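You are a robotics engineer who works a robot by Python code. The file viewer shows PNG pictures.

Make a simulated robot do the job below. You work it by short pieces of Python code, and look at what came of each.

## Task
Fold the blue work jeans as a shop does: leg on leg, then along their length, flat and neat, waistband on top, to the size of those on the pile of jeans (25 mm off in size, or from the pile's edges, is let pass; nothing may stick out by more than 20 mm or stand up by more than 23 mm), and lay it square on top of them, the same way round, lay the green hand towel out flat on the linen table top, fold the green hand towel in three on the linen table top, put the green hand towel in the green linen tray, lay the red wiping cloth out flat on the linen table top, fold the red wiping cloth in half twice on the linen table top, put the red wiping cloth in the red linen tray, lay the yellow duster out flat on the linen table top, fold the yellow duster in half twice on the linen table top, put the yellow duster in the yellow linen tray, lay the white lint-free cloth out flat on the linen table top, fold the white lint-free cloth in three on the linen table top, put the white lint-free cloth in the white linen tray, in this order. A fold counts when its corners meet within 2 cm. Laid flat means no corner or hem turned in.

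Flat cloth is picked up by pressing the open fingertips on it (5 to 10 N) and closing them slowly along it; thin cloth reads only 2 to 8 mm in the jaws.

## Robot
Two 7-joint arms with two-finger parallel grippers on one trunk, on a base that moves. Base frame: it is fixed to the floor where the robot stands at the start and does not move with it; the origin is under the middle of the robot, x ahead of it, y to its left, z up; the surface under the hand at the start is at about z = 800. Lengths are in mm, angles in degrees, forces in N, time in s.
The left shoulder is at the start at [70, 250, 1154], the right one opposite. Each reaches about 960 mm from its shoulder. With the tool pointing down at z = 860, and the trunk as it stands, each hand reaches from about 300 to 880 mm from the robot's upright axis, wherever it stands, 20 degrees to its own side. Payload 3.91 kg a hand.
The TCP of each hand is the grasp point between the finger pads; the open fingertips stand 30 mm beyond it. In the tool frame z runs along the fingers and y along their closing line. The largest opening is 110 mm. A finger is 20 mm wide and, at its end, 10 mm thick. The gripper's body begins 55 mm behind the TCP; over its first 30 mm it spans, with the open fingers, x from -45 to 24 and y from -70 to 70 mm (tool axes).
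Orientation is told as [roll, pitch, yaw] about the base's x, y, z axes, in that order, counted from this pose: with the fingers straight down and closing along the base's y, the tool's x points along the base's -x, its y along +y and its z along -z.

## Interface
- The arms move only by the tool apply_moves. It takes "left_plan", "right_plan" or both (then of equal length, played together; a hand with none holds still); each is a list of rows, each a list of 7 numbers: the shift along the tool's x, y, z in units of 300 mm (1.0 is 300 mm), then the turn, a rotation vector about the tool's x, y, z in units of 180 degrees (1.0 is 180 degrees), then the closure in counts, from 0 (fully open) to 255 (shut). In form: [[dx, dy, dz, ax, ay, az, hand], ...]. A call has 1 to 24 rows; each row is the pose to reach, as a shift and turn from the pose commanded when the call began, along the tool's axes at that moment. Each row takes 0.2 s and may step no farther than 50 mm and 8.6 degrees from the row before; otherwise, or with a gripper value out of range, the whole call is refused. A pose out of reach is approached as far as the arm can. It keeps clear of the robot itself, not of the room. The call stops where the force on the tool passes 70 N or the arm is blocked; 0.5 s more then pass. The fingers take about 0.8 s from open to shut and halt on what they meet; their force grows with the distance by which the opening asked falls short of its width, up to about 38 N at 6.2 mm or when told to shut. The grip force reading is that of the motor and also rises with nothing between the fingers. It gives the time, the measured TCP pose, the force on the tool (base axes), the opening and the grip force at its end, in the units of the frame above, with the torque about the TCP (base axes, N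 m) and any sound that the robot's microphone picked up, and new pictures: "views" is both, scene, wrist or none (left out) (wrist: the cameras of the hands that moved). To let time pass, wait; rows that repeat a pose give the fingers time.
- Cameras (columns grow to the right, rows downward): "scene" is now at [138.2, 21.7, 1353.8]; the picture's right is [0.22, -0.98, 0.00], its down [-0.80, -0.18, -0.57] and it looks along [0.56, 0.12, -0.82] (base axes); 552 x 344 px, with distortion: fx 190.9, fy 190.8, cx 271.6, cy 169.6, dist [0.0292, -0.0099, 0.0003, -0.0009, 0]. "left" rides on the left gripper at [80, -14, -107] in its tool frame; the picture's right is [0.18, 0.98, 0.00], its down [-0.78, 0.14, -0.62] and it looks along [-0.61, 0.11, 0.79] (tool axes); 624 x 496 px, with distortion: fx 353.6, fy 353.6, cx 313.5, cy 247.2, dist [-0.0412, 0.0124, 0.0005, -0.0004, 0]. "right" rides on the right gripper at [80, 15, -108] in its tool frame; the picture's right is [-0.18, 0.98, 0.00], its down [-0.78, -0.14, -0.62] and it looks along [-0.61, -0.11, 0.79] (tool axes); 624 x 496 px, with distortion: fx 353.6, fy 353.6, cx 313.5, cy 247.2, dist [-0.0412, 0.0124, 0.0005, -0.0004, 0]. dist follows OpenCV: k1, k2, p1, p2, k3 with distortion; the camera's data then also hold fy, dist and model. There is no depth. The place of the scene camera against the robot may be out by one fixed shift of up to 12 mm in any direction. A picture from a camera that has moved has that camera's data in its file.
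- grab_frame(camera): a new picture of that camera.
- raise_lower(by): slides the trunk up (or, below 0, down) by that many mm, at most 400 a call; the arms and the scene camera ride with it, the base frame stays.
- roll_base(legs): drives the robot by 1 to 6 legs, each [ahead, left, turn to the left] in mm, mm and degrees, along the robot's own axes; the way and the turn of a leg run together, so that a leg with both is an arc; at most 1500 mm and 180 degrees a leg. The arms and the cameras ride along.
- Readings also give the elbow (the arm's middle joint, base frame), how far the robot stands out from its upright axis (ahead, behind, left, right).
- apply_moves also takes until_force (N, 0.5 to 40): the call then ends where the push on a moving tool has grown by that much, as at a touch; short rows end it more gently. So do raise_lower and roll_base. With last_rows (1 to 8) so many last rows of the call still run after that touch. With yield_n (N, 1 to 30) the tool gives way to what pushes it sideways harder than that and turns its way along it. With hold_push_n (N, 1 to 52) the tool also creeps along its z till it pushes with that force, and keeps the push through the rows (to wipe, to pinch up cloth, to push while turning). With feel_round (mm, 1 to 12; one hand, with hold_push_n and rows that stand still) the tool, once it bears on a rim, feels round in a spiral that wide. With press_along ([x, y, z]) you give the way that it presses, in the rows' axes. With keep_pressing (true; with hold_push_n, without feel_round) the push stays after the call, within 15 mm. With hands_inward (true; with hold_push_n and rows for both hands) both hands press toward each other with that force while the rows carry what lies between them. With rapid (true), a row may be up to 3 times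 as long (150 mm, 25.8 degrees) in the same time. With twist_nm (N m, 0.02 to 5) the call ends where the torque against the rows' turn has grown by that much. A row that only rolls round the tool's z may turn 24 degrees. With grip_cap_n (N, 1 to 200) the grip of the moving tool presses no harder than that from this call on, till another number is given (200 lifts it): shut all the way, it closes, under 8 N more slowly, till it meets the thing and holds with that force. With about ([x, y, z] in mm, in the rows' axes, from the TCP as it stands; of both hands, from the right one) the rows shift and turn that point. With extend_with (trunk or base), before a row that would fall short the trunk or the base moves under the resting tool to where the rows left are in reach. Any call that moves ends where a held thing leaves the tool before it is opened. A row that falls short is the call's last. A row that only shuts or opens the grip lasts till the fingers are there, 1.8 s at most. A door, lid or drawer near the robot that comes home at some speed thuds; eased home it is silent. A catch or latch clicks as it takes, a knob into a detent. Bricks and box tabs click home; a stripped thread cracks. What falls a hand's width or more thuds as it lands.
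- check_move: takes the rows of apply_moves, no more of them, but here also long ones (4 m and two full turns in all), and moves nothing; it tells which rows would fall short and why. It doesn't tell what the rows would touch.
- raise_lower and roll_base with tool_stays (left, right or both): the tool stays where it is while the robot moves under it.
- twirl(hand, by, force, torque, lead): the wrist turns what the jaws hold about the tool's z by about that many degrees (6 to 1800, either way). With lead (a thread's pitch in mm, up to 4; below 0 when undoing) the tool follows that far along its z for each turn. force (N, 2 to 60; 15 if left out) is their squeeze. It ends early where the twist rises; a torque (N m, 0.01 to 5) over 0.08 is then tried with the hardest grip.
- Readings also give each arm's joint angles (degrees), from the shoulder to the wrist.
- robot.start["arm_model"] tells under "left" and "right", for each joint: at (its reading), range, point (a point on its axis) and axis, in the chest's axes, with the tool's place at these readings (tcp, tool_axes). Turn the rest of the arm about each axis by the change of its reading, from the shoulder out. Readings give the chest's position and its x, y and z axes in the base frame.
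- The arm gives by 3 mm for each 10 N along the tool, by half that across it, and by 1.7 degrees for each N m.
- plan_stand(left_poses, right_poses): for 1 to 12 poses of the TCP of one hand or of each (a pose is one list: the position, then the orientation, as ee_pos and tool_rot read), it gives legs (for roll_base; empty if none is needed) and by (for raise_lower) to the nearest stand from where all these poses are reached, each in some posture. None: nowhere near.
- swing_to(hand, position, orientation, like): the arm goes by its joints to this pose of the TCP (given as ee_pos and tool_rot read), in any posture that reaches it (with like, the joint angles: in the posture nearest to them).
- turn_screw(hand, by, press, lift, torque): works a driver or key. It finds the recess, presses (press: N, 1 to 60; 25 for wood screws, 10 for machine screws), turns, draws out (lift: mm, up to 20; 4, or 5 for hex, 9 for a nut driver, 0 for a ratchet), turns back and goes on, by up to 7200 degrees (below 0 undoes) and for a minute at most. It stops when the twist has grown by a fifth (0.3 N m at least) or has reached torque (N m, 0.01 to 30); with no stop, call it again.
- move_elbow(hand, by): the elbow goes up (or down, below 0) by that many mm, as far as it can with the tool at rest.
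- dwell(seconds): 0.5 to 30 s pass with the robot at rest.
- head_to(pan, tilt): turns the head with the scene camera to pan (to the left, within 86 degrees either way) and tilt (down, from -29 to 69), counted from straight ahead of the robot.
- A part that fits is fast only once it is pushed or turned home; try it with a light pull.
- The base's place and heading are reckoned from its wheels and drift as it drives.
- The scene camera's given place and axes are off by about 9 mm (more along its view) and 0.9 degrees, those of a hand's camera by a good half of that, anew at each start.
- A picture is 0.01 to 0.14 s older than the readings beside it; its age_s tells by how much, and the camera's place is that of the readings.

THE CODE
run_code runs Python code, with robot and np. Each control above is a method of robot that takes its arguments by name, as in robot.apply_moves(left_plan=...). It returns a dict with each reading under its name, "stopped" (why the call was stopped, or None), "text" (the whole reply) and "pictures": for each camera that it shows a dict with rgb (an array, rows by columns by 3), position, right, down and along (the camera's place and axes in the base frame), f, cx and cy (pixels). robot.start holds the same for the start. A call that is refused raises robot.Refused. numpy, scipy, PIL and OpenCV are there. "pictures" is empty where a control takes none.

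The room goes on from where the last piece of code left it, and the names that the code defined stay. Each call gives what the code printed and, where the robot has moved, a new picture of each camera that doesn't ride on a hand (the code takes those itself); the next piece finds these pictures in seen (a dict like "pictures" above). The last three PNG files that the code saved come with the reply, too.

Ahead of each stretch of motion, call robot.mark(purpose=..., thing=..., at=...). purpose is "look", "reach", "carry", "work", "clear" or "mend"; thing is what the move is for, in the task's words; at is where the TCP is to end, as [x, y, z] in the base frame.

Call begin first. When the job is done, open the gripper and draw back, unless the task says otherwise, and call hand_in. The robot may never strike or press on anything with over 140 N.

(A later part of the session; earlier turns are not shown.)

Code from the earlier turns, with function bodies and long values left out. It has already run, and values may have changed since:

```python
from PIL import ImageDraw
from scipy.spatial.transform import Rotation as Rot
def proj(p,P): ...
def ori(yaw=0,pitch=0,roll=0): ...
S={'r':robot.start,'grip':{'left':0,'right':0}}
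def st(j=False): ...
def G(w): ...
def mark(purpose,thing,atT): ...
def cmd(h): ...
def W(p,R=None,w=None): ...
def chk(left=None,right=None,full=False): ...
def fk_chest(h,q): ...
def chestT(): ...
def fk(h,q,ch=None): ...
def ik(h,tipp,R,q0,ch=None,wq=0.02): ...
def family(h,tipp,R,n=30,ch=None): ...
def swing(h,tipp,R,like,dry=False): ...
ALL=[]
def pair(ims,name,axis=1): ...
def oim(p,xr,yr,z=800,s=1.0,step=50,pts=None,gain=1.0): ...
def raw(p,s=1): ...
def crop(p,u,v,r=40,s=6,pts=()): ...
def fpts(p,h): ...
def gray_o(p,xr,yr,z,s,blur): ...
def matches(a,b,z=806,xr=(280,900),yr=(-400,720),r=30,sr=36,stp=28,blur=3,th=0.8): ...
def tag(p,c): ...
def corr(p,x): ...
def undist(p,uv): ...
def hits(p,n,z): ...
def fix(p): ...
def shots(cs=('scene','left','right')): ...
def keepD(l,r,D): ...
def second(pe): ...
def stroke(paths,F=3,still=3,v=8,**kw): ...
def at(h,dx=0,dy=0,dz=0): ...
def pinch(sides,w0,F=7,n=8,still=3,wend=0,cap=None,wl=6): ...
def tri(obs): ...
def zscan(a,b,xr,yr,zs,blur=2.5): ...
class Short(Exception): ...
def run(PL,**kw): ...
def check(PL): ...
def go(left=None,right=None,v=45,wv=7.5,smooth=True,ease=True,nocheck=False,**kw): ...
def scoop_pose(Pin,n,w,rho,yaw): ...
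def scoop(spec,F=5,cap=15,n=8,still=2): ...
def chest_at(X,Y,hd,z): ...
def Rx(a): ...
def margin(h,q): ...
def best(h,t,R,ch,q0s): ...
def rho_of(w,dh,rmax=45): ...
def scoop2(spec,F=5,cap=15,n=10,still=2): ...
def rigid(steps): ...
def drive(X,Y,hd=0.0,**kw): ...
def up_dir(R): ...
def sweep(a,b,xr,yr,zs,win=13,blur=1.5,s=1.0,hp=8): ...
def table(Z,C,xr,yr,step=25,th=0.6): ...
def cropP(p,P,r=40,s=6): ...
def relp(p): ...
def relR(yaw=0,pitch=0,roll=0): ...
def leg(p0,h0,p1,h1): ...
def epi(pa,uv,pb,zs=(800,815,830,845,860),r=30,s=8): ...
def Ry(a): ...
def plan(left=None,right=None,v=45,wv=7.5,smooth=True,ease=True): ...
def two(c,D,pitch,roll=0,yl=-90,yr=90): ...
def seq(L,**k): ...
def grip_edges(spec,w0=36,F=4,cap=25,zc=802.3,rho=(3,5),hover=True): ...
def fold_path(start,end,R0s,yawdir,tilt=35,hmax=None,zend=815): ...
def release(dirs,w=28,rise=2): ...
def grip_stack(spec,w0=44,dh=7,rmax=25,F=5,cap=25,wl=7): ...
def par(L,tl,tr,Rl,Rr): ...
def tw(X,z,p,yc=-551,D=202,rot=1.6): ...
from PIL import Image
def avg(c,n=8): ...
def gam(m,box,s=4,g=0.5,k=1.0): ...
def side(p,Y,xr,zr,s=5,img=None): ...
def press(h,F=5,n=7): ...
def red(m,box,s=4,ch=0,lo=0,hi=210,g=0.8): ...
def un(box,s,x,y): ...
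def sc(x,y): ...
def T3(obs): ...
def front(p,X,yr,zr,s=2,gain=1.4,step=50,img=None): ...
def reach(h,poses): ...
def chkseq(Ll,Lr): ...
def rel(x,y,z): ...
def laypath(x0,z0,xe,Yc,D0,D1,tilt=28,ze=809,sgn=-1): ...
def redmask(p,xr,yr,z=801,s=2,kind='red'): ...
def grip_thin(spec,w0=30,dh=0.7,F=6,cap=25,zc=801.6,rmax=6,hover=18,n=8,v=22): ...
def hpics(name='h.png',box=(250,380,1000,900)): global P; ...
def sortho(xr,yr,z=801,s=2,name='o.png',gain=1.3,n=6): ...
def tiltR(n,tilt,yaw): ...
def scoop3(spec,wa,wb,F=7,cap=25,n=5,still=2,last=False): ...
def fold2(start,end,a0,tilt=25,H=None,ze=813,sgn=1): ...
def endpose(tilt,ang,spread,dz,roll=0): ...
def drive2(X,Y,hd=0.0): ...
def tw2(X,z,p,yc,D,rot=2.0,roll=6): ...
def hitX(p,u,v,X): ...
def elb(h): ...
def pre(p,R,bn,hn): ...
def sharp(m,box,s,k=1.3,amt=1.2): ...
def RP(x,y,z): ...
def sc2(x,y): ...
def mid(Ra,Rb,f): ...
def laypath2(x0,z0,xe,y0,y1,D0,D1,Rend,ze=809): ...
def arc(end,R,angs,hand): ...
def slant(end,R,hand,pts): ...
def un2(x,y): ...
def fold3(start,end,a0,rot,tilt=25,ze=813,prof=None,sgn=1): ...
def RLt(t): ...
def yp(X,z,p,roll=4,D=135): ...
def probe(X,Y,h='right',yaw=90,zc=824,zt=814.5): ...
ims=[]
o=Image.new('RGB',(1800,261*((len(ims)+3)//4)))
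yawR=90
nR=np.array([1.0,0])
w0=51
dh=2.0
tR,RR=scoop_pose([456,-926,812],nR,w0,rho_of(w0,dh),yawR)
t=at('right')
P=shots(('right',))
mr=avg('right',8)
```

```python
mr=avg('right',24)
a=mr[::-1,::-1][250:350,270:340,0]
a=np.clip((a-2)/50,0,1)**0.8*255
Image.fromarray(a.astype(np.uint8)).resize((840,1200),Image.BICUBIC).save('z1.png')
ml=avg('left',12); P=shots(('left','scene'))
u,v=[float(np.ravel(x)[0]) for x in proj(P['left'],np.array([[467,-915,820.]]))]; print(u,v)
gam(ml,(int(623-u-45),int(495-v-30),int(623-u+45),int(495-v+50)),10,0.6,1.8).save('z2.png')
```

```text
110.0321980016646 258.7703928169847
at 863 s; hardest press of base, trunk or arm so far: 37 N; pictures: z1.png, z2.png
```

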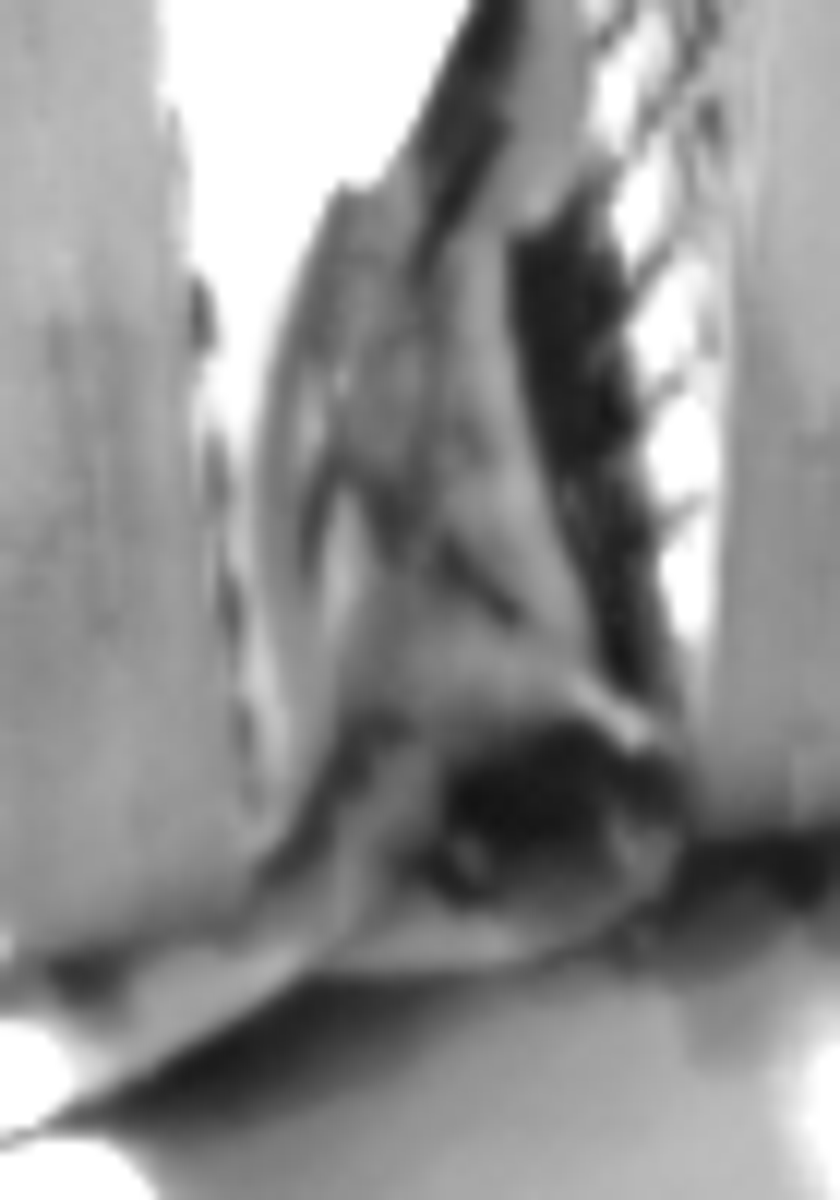

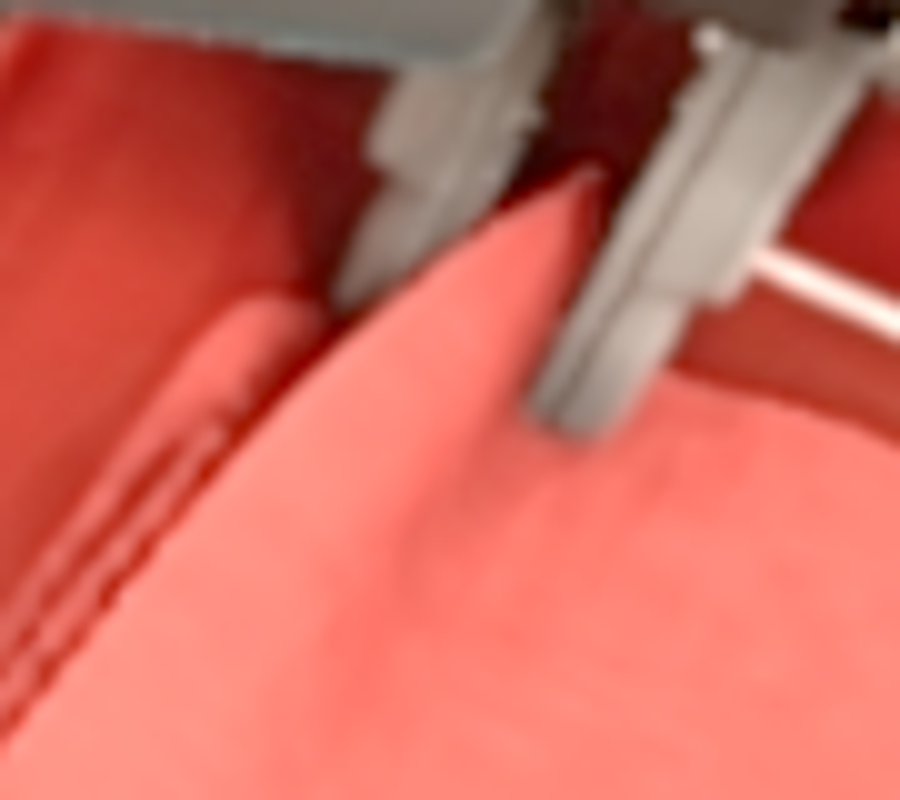

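```python
t=at('right'); go(None,[W(t+[1,0,6.5],ori(90),16)],v=6)
st(); P=shots(); mr=avg('right',16); gam(mr,(230,250,430,430),5,0.5,2.2).save('z1.png')
oim(dict(P['right'],rgb=mr.astype(np.uint8)),(420,530),(-980,-880),806,8,step=10,gain=2.6).save('o.png')
ml=avg('left',12); gam(ml,(int(623-u-45),int(495-v-30),int(623-u+45),int(495-v+50)),10,0.6,1.8).save('z2.png')
```

```text
L tip [ 539.5 -599.  1010.3] ypr [-60.4  -0.1  -0.1] F [ 0.4  0.  -0.3] w 48.0 gf 0.2 
R tip [ 464.5 -926.9  813. ] ypr [90.1 -0.2  0.2] F [0.3 0.7 1.4] w 14.8 gf 0.5 
["right joints allow a turn about the tool's z of: [180.0, -170.0]", 'hardest press of base, trunk or arm so far: 37 N', 'stops so far: 1']
at 864 s; hardest press of base, trunk or arm so far: 37 N; pictures: scene, z1.png, o.png, z2.png
```

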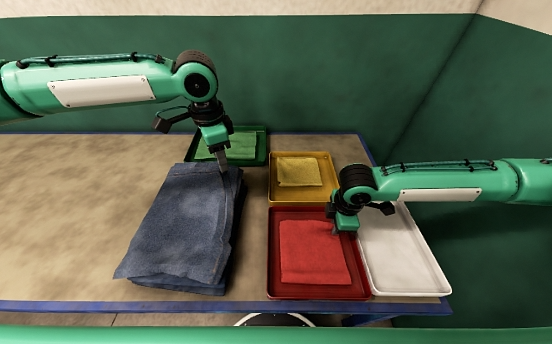

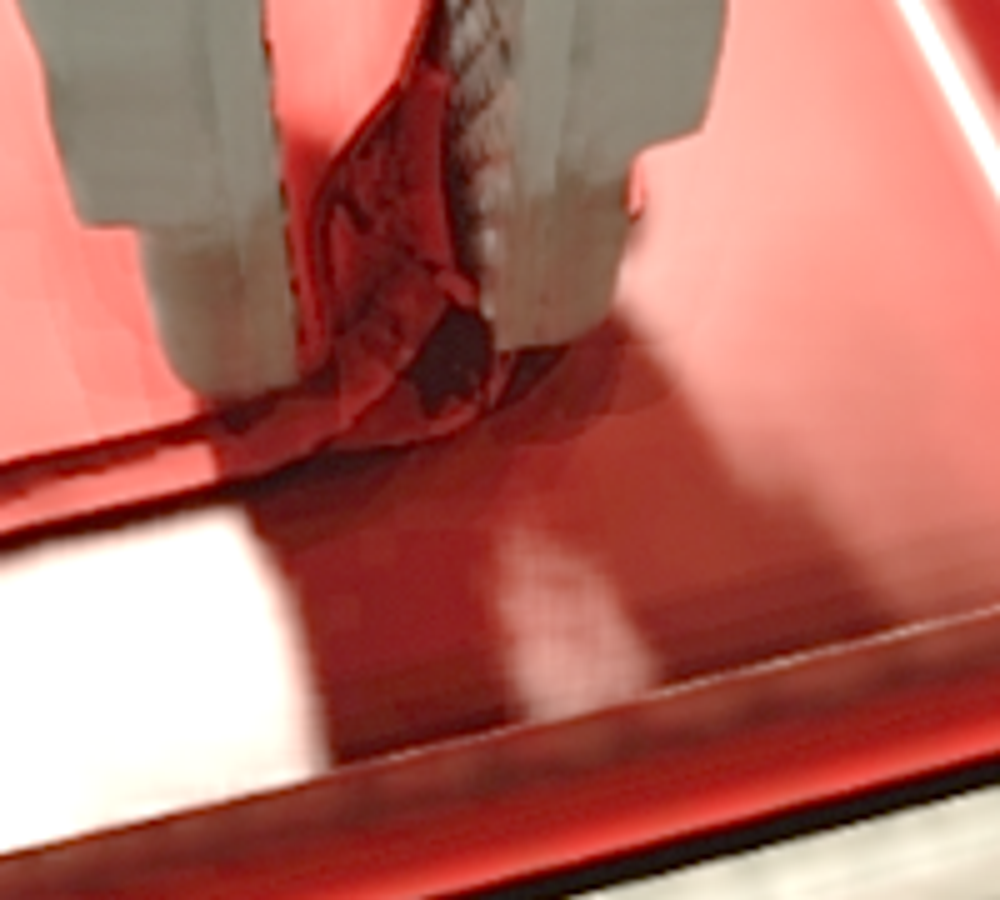

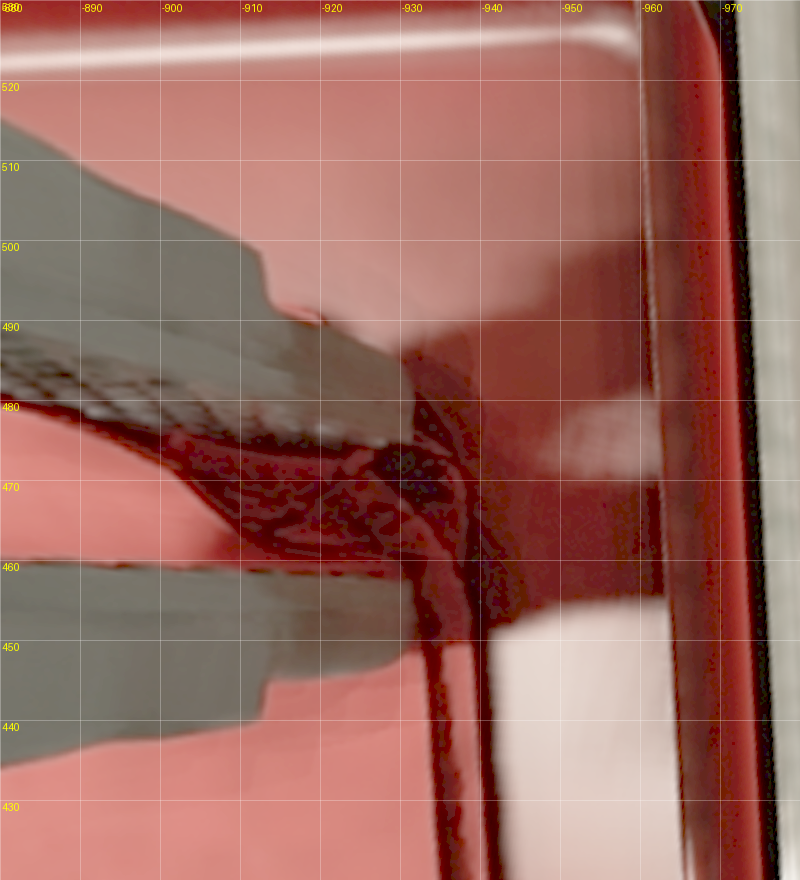

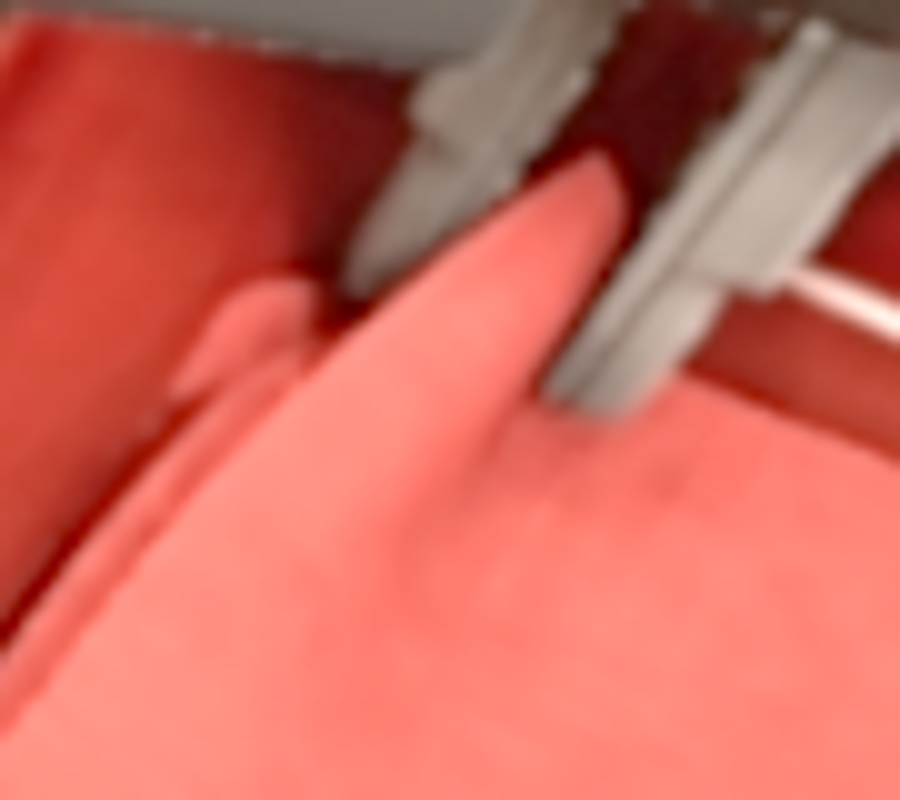

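```python
t=at('right'); go(None,[W(t+[2,0,7],ori(90),17)],v=6)
st(); P=shots(); mr=avg('right',16); gam(mr,(230,250,430,430),5,0.5,2.2).save('z1.png')
oim(dict(P['right'],rgb=mr.astype(np.uint8)),(420,530),(-980,-880),806,8,step=10,gain=2.6).save('o.png')
ml=avg('left',12); gam(ml,(int(623-u-45),int(495-v-30),int(623-u+45),int(495-v+50)),10,0.6,1.8).save('z2.png')
```

```text
L tip [ 539.6 -599.1 1010.2] ypr [-60.4  -0.1  -0.2] F [ 0.4 -0.5 -0.2] w 48.0 gf 0.0 
R tip [ 466.6 -926.9  820.1] ypr [90.1 -0.3 -0.2] F [ 0.6 -0.1  0. ] w 16.1 gf 0.3 
["right joints allow a turn about the tool's z of: [180.0, -170.0]", 'hardest press of base, trunk or arm so far: 37 N', 'stops so far: 1']
at 865 s; hardest press of base, trunk or arm so far: 37 N; pictures: scene, z1.png, o.png, z2.png
```

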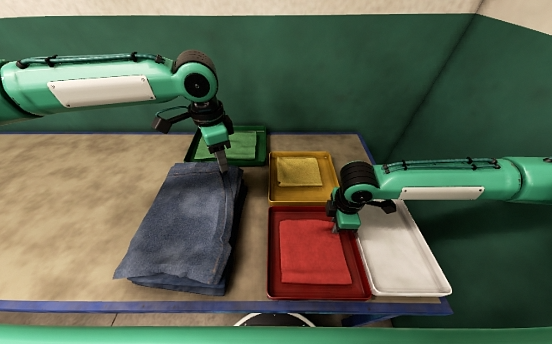

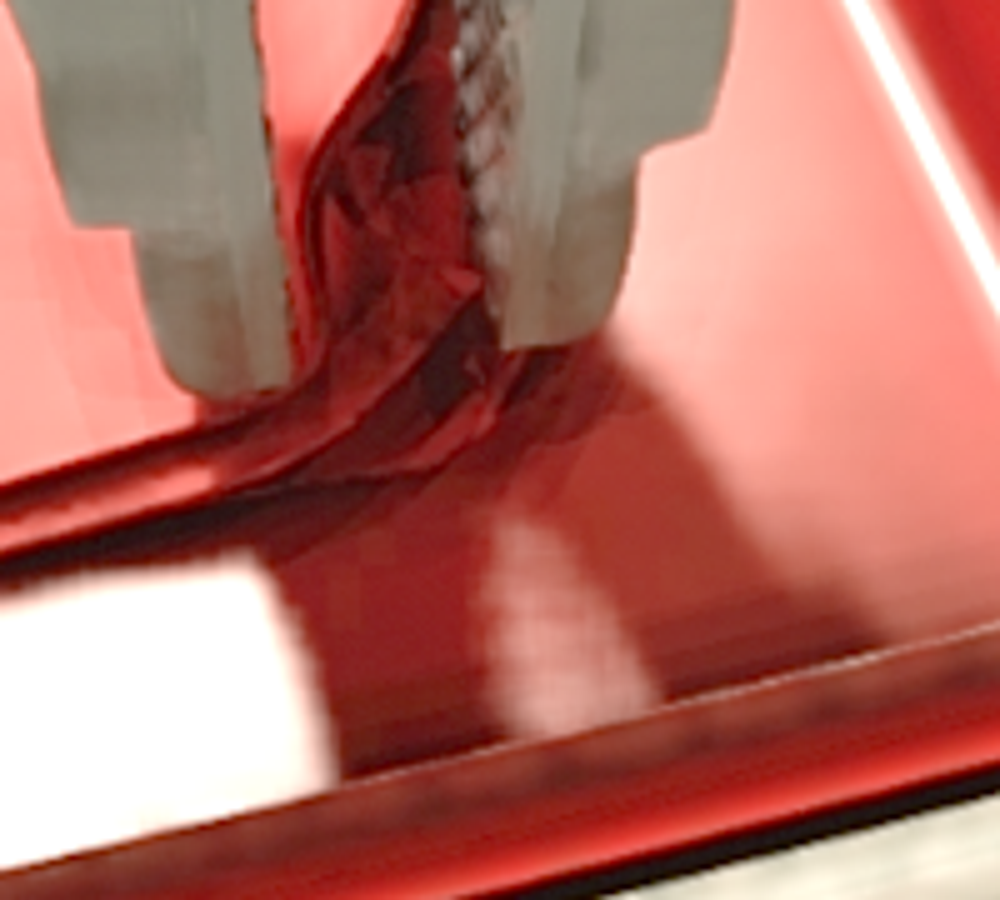

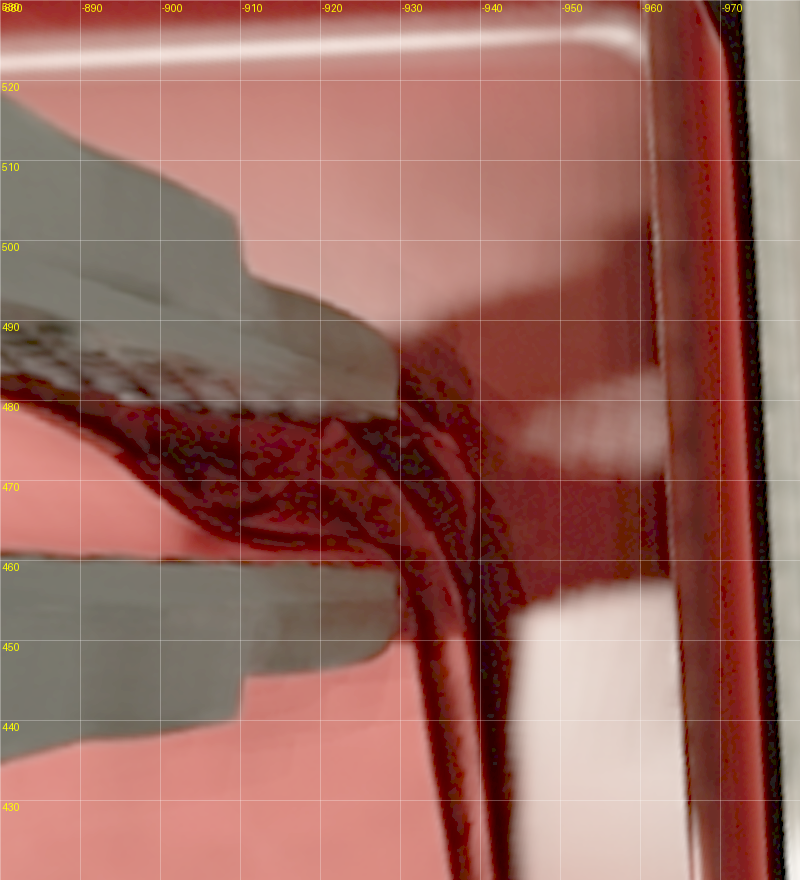

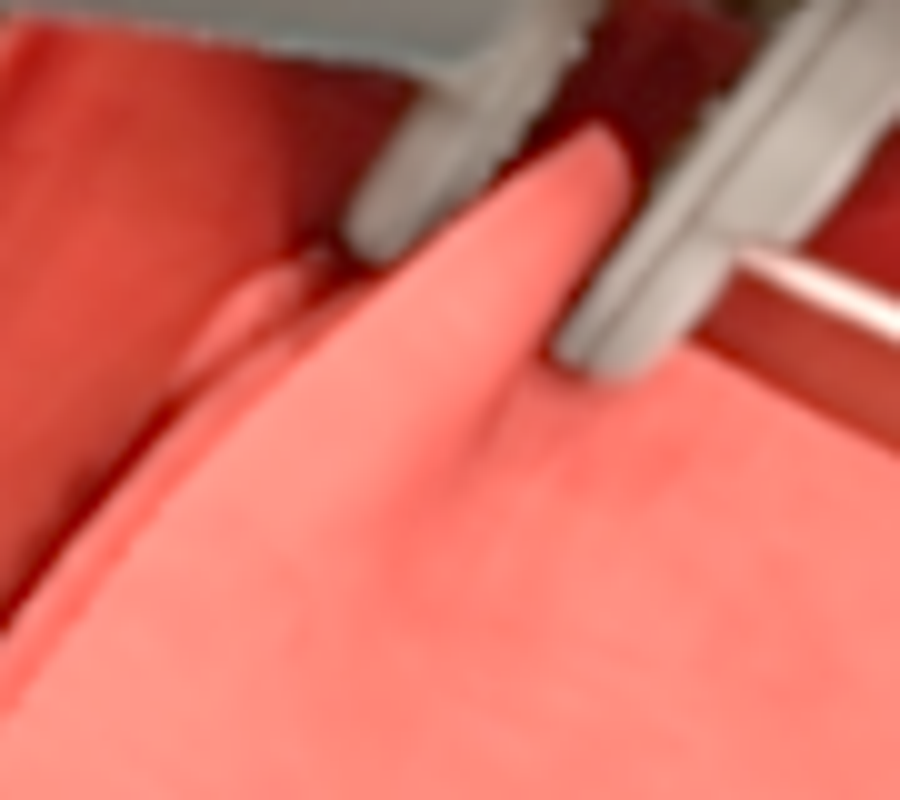

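```python
mark('look','red wiping cloth',[602,-885,885])
Ll=[W([590,-740,960],ori(-110),60),W([604,-850,900],ori(-150),66),W([604,-880,858],ori(-160),70)]
chk(Ll,None)
go(Ll,None,v=35)
P=shots(('left','right')); ml=avg('left',16)
raw(P['left'],1.5).rotate(180).save('h.png')
u,v=[float(np.ravel(x)[0]) for x in proj(P['left'],np.array([[478,-928,812.]]))]; print(u,v,np.round(P['left']['position']))
gam(ml,(int(623-u-45),int(495-v-45),int(623-u+45),int(495-v+35)),11,0.5,2.2).save('z2.png')
```

```text
15 rows; every row is in reach
290.91856297061 320.4002944513255 [ 677. -830.  997.]
at 869 s; hardest press of base, trunk or arm so far: 37 N; pictures: scene, h.png, z2.png
```

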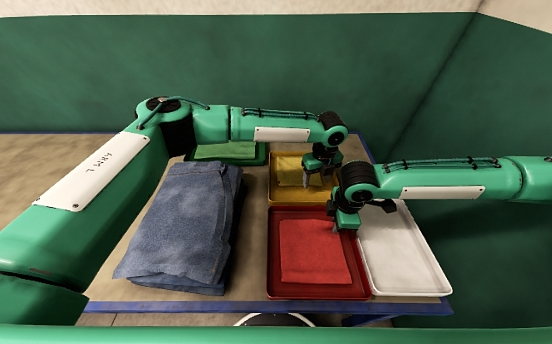

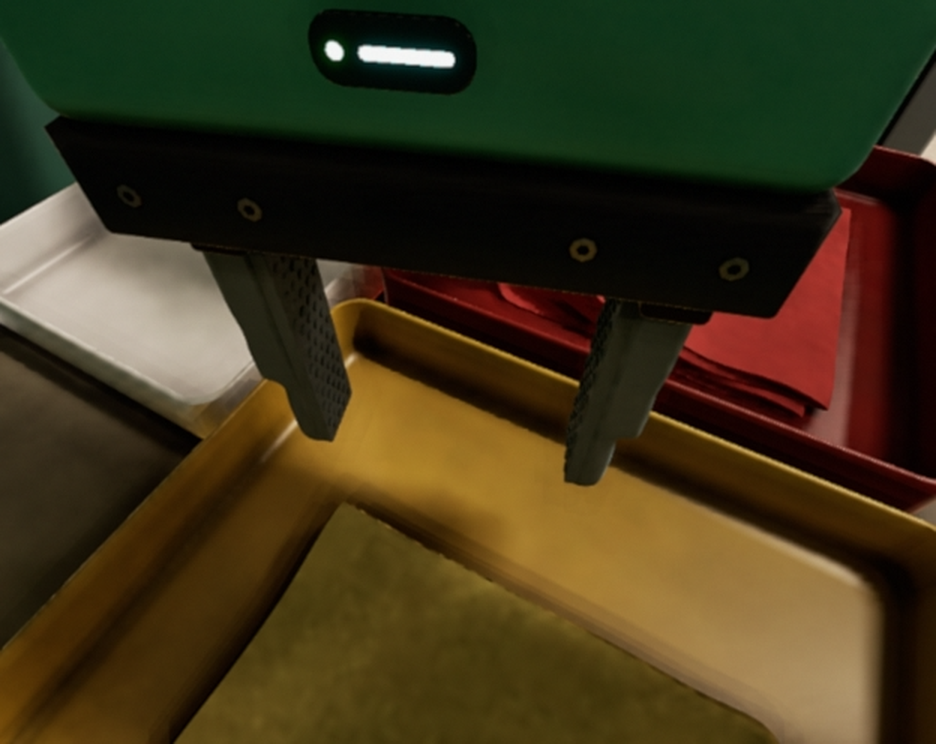

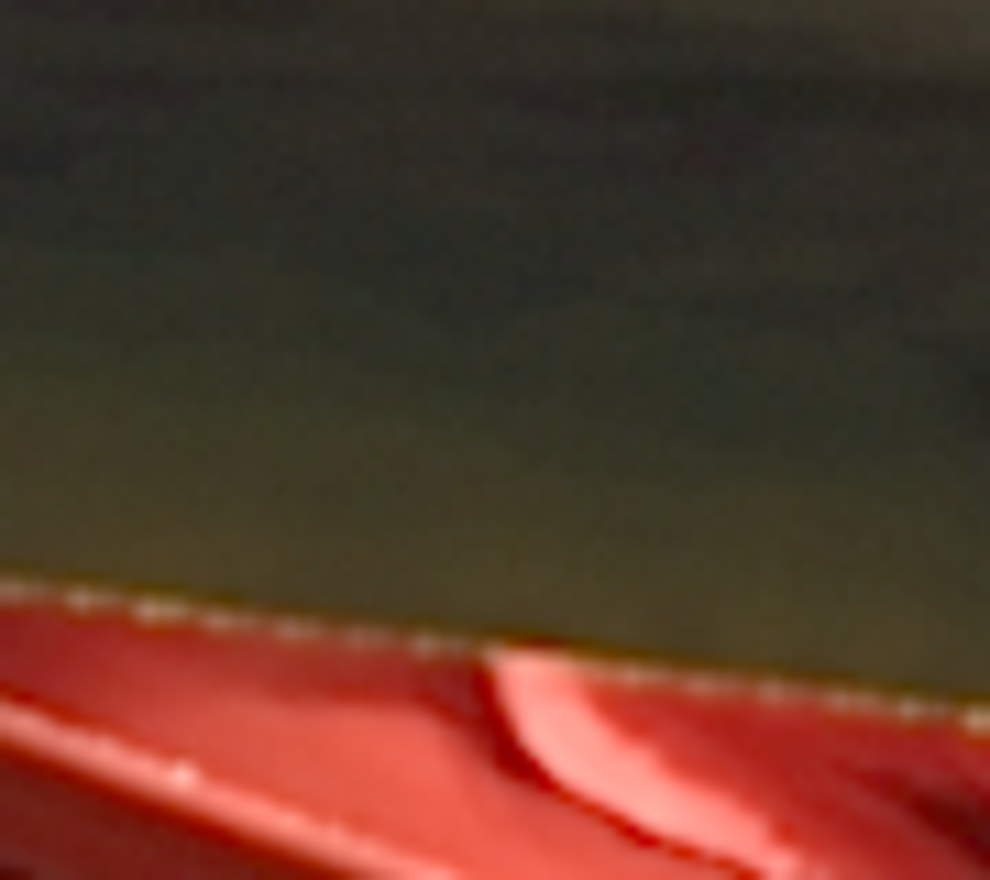

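```python
c=P['left']['position']; t=at('left'); R=cmd('left')[1]
ax=R[:,1]; Rr=Rot.from_rotvec(ax*np.radians(13)).as_matrix()
t2=c+Rr@(t-c)
if t2[2]<t[2]: Rr=Rr.T; t2=c+Rr@(t-c)
t2=t2+[0,-14,4]; print(np.round(t2))
go([W(t2,Rr@R,80)],None,v=20)
P=shots(('left','right')); ml=avg('left',16)
u,v=[float(np.ravel(x)[0]) for x in proj(P['left'],np.array([[478,-928,812.]]))]; print(u,v,np.round(P['left']['position']))
gam(ml,(int(623-u-45),int(495-v-45),int(623-u+45),int(495-v+35)),11,0.5,2.0).save('z2.png')
```

```text
[ 578. -904.  884.]
285.7959400616989 229.7387206501522 [ 678. -845. 1001.]
at 870 s; hardest press of base, trunk or arm so far: 37 N; pictures: scene, z2.png
```

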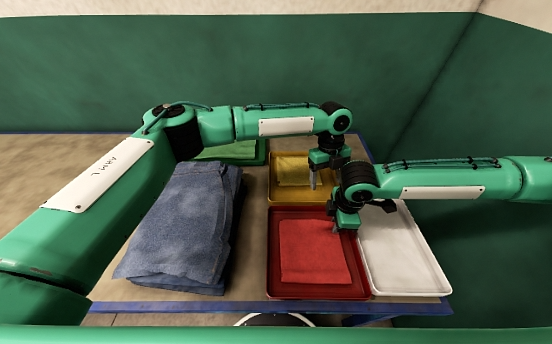

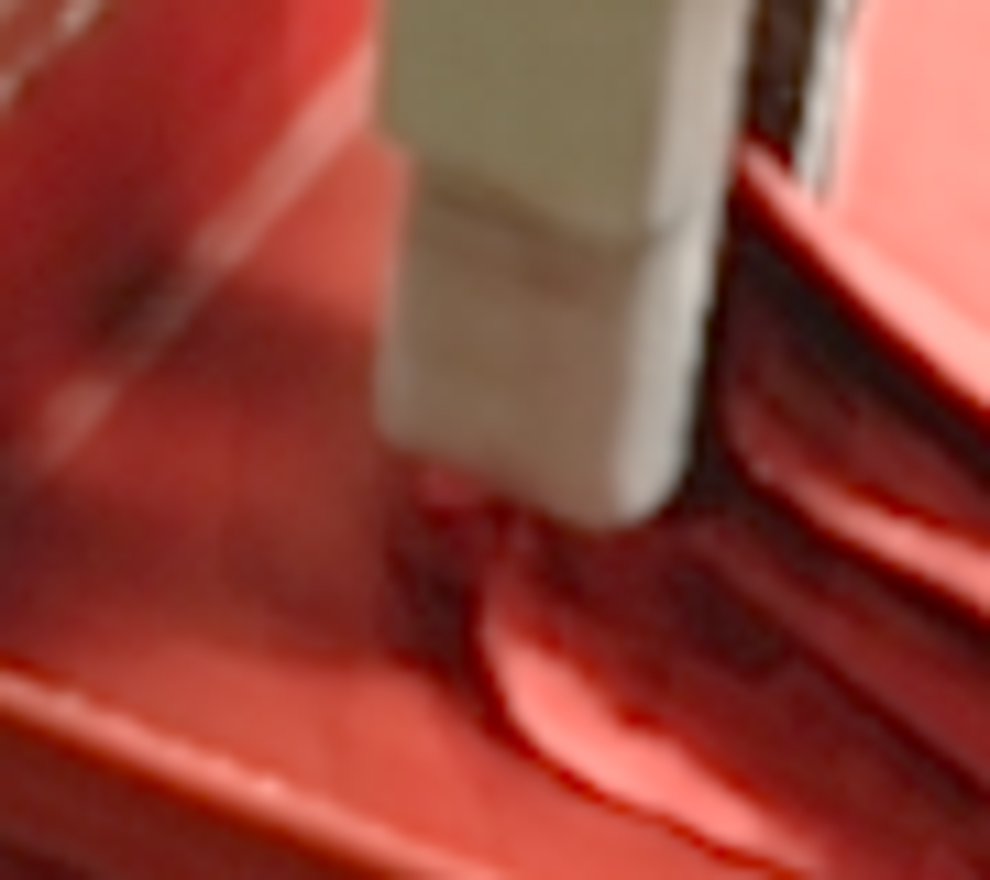

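```python
mark('mend','red wiping cloth',[471,-927,853])
t=at('right'); go(None,[W(t+[4.5,0,3],ori(90),25)],v=6)
def redlook():
    global P
    P=shots(('left','right')); ml=avg('left',12); mr=avg('right',12)
    u,v=[float(np.ravel(x)[0]) for x in proj(P['left'],np.array([[480,-928,812.]]))]
    a=gam(ml,(int(623-u-45),int(495-v-45),int(623-u+45),int(495-v+35)),10,0.5,2.0)
    u,v=[float(np.ravel(x)[0]) for x in proj(P['right'],np.array([[478,-932,812.]]))]
    b=gam(mr,(int(623-u-75),int(495-v-75),int(623-u+75),int(495-v+58)),6,0.5,2.2)
    pair([a,b],'z.png')
st(); redlook()
```

```text
L tip [ 578.1 -905.4  884.5] ypr [-159.8  -13.1    0.3] F [-0.2 -0.3 -0.4] w 79.5 gf 0.1 
R tip [ 471.4 -928.3  823.8] ypr [90.1  0.1 -0.2] F [ 0.7 -0.1  0.2] w 24.8 gf 0.1 
["right joints allow a turn about the tool's z of: [180.0, -170.0]", 'hardest press of base, trunk or arm so far: 37 N', 'stops so far: 1']
at 870 s; hardest press of base, trunk or arm so far: 37 N; pictures: scene, z.png
```

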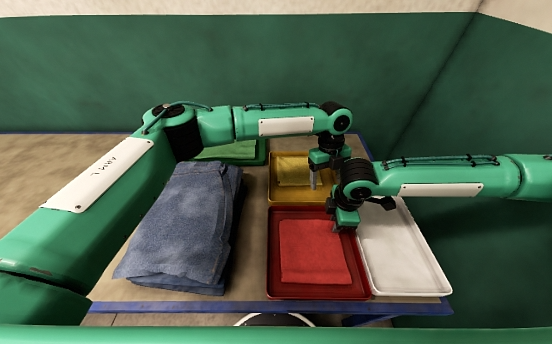

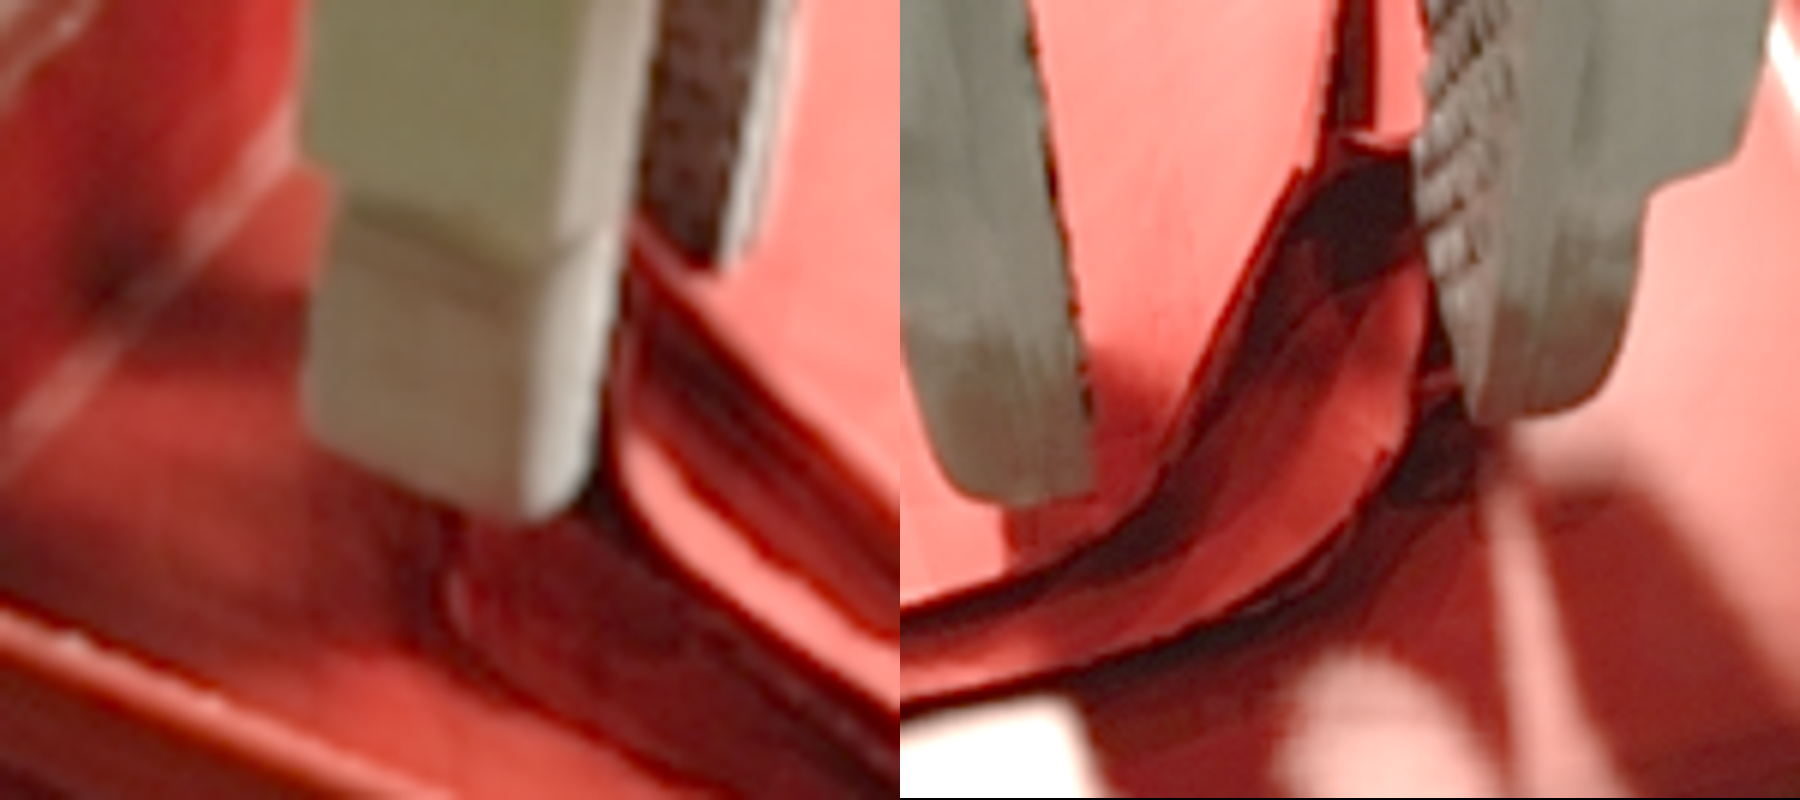

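```python
t=at('right')
L=[]
for X,z,w in [(469,822,18),(466,821,10),(464,821,0),(464,821,0)]:
    R=ori(90); L.append((np.array([X,-928,z])-30*R[:,2],R,G(w)))
run({'right':L},grip_cap_n=12); print(S['r']['right_gripper_width'])
assert S['r']['right_gripper_width']>1.5
go(None,[W([458,-927,836],ori(90)),W([444,-925,855],Ry(-8)@ori(90))],v=8)
st(); redlook()
```

```text
7.9
L tip [ 578.4 -905.   884.4] ypr [-159.8  -13.1    0.3] F [-0.5 -0.2  0.4] w 79.5 gf 0.1 
R tip [ 441.5 -924.1  854.2] ypr [89.8  0.2 -8.1] F [0.1 0.6 0.2] w 4.2 gf 15.2 
["right joints allow a turn about the tool's z of: [170.0, -190.0]", 'hardest press of base, trunk or arm so far: 37 N', 'stops so far: 1']
at 874 s; hardest press of base, trunk or arm so far: 37 N; pictures: scene, z.png
```

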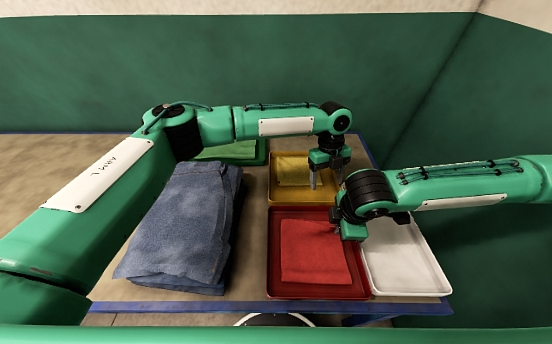

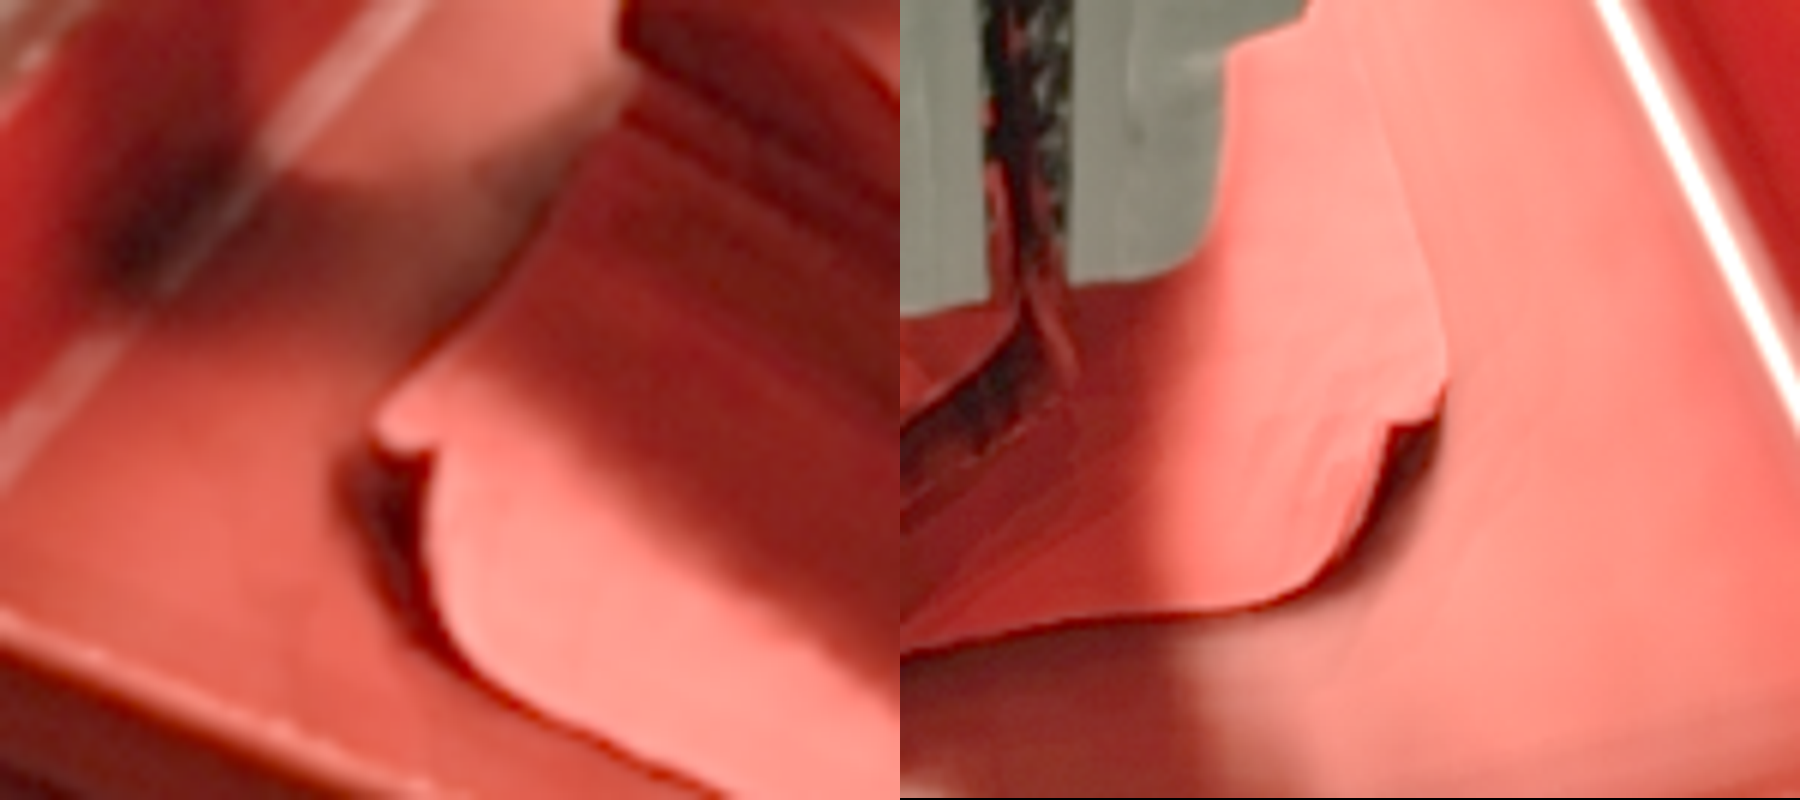

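```python
uL,vL=[float(np.ravel(x)[0]) for x in proj(P['left'],np.array([[480,-928,812.]]))]; bL=(int(623-uL-45),int(495-vL-45))
uR,vR=[float(np.ravel(x)[0]) for x in proj(P['right'],np.array([[478,-932,812.]]))]; bR=(int(623-uR-75),int(495-vR-75))
print(T3([(P['left'],*un(bL,10,436,448)),(P['right'],*un(bR,6,1390-900,425))]))
print(T3([(P['left'],*un(bL,10,378,432)),(P['right'],*un(bR,6,1390-900,425))]))
print(T3([(P['left'],*un(bL,10,436,448)),(P['right'],*un(bR,6,1445-900,400))]))
print(T3([(P['left'],*un(bL,10,378,432)),(P['right'],*un(bR,6,1445-900,400))]))
ml=avg('left',16); mr=avg('right',16)
pair([oim(dict(P['left'],rgb=ml.astype(np.uint8)),(430,510),(-960,-880),806,10,step=10,gain=1.8),oim(dict(P['right'],rgb=mr.astype(np.uint8)),(430,510),(-960,-880),806,10,step=10,gain=1.5)],'o.png'); print(np.round(P['left']['position']),np.round(P['right']['position']))
a=mr[::-1,::-1][bR[1]+45:bR[1]+110,bR[0]+45:bR[0]+105,0]; lo,hi=np.percentile(a,[25,100]); Image.fromarray((np.clip((a-lo)/(hi-lo),0,1)*255).astype(np.uint8)).resize((840,910),Image.BICUBIC).save('z1.png')
```

```text
(array([ 481.2, -929.7,  813.1]), [array([ 0.3, -0. ]), array([0.3, 0.4])])
(array([ 481.8, -932.2,  814.2]), [array([-2.5,  0.2]), array([-2.6, -3. ])])
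(array([ 485.2, -928.7,  816.4]), [array([ 1.3, -0.1]), array([1.3, 1.5])])
(array([ 485.7, -931.2,  817.5]), [array([-1.6,  0.1]), array([-1.7, -1.9])])
[ 678. -845. 1001.] [ 413. -997.  984.]
at 874 s; hardest press of base, trunk or arm so far: 37 N; pictures: o.png, z1.png
```

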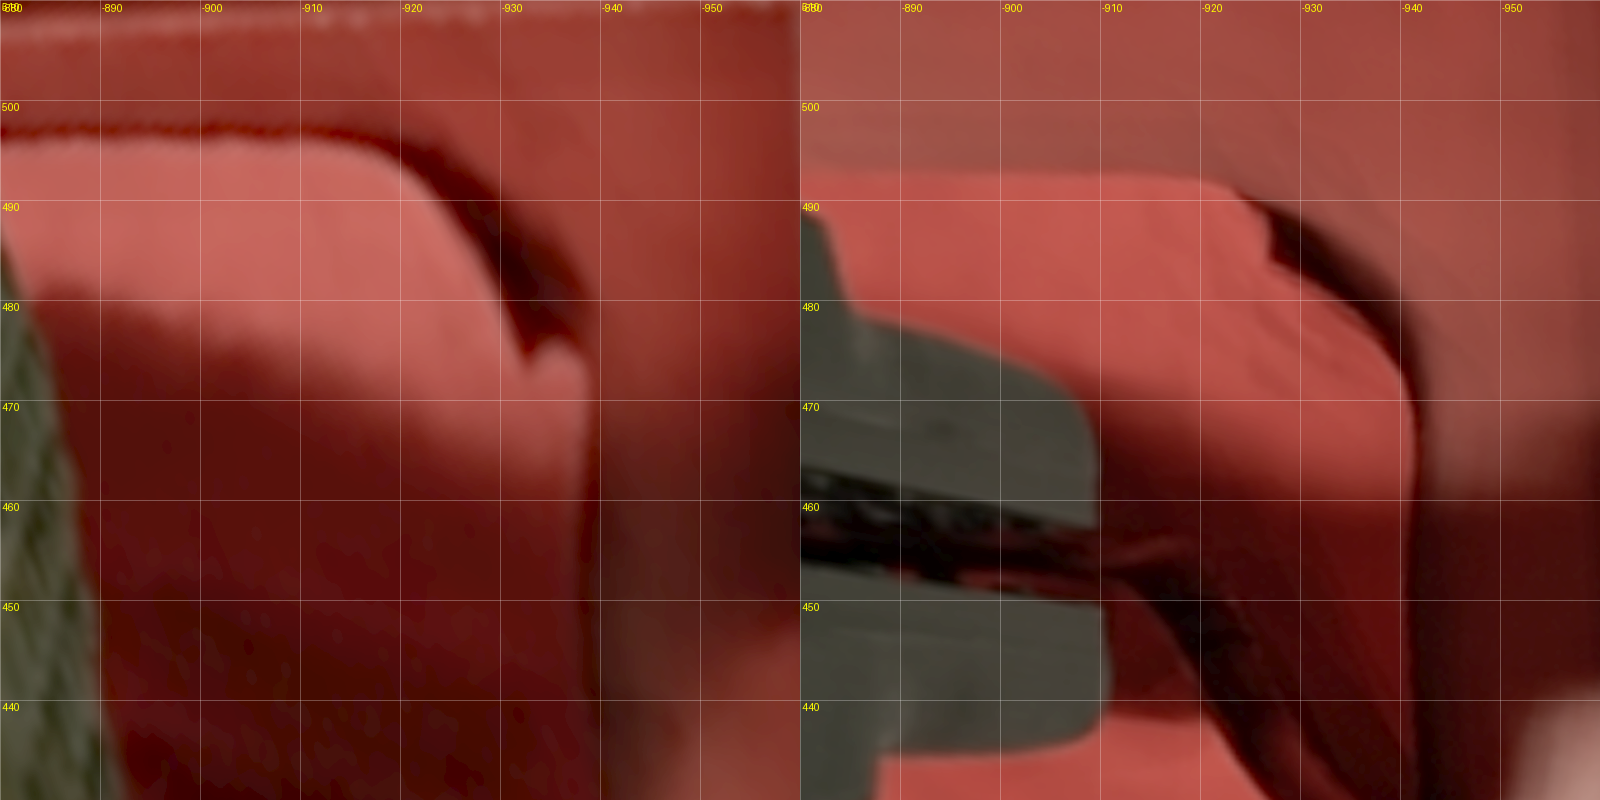

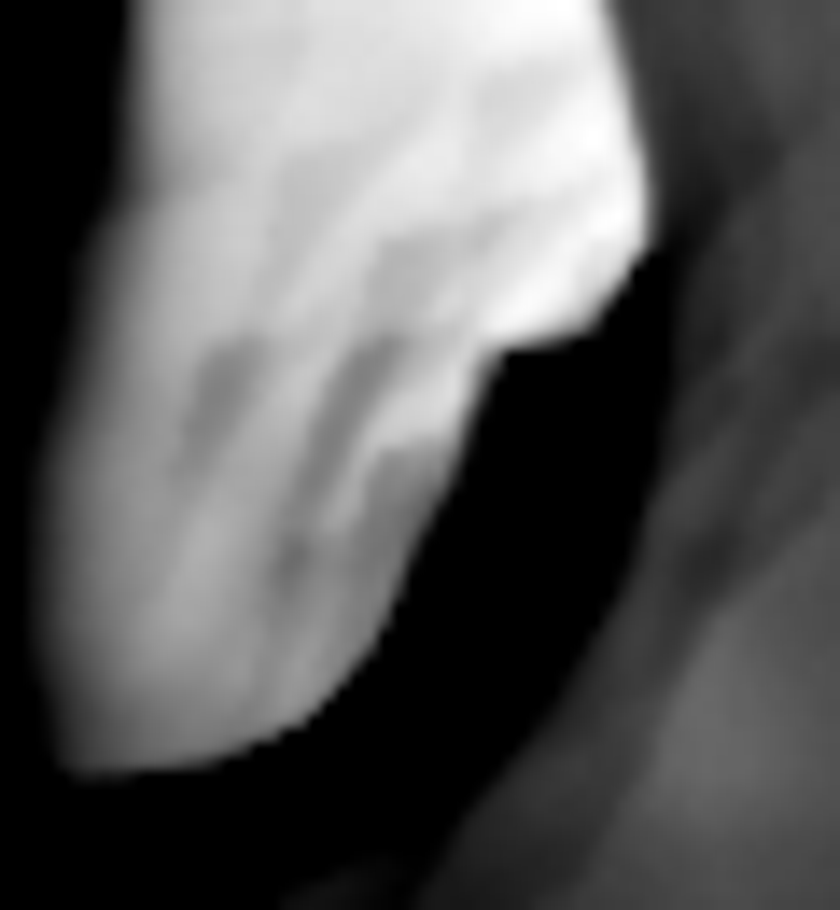

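```python
mark('mend','red wiping cloth',[500,-936,838])
RLb=Ry(25)@ori(-175); print(np.round(RLb[:,2],2))
Ll=[W([525,-918,872],Ry(22)@ori(-170),10),W([468,-921,836],RLb,0),W([464,-921,822],RLb,0)]
Lr=[W([430,-920,866],Ry(-12)@ori(90)),W([425,-917,872],Ry(-15)@ori(90)),W([425,-917,872],Ry(-15)@ori(90))]
PL=plan(Ll,Lr,20); print(check(PL))
q,e=ik('right',np.array([425,-917,872.]),Ry(-15)@ori(90),np.array(S['r']['right_joint angles'])); print(np.round(q),e,np.round(fk('right',q)[2][3]),np.round(elb('right')))
```

```text
[-0.42  0.   -0.91]
right hand would fall short: row 5, 6, 7, 8 (row 5: joint 4 at its end (1 is at the shoulder); short by 3.0 mm and 1.0 degrees; the last pose is in reach with the trunk moved by 50.0 mm; with extend_with the robot looks for a place from which the rows are in reach)
[  83.   46. -100.  144.   62.  -89.   12.] 5.943544128854149 [  431. -1278.  1120.] [  419. -1292.  1123.]
at 874 s; hardest press of base, trunk or arm so far: 37 N; pictures: scene
```

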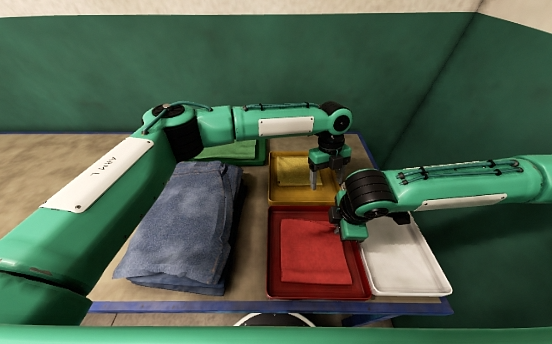

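```python
st(True)
```

```text
L tip [ 578.4 -905.   884.4] ypr [-159.8  -13.1    0.3] F [-0.5 -0.2  0.4] w 79.5 gf 0.1 [ 86  -3 -93  74 100 -85 -86]
R tip [ 441.5 -924.1  854.2] ypr [89.8  0.2 -8.1] F [0.1 0.6 0.2] w 4.2 gf 15.2 [  84   49 -101  140   67  -84    6]
["right joints allow a turn about the tool's z of: [170.0, -190.0]", 'hardest press of base, trunk or arm so far: 37 N', 'stops so far: 1']
at 874 s; hardest press of base, trunk or arm so far: 37 N; pictures: none, as the robot has not moved
```

```python
redlook()
P=shots(('left','right','scene'))
pair([raw(P['left'],1).rotate(180),raw(P['right'],1).rotate(180)],'h.png')
raw(P['scene'],2).save('s.png')
```

```text
at 874 s; hardest press of base, trunk or arm so far: 37 N; pictures: z.png, h.png, s.png
```

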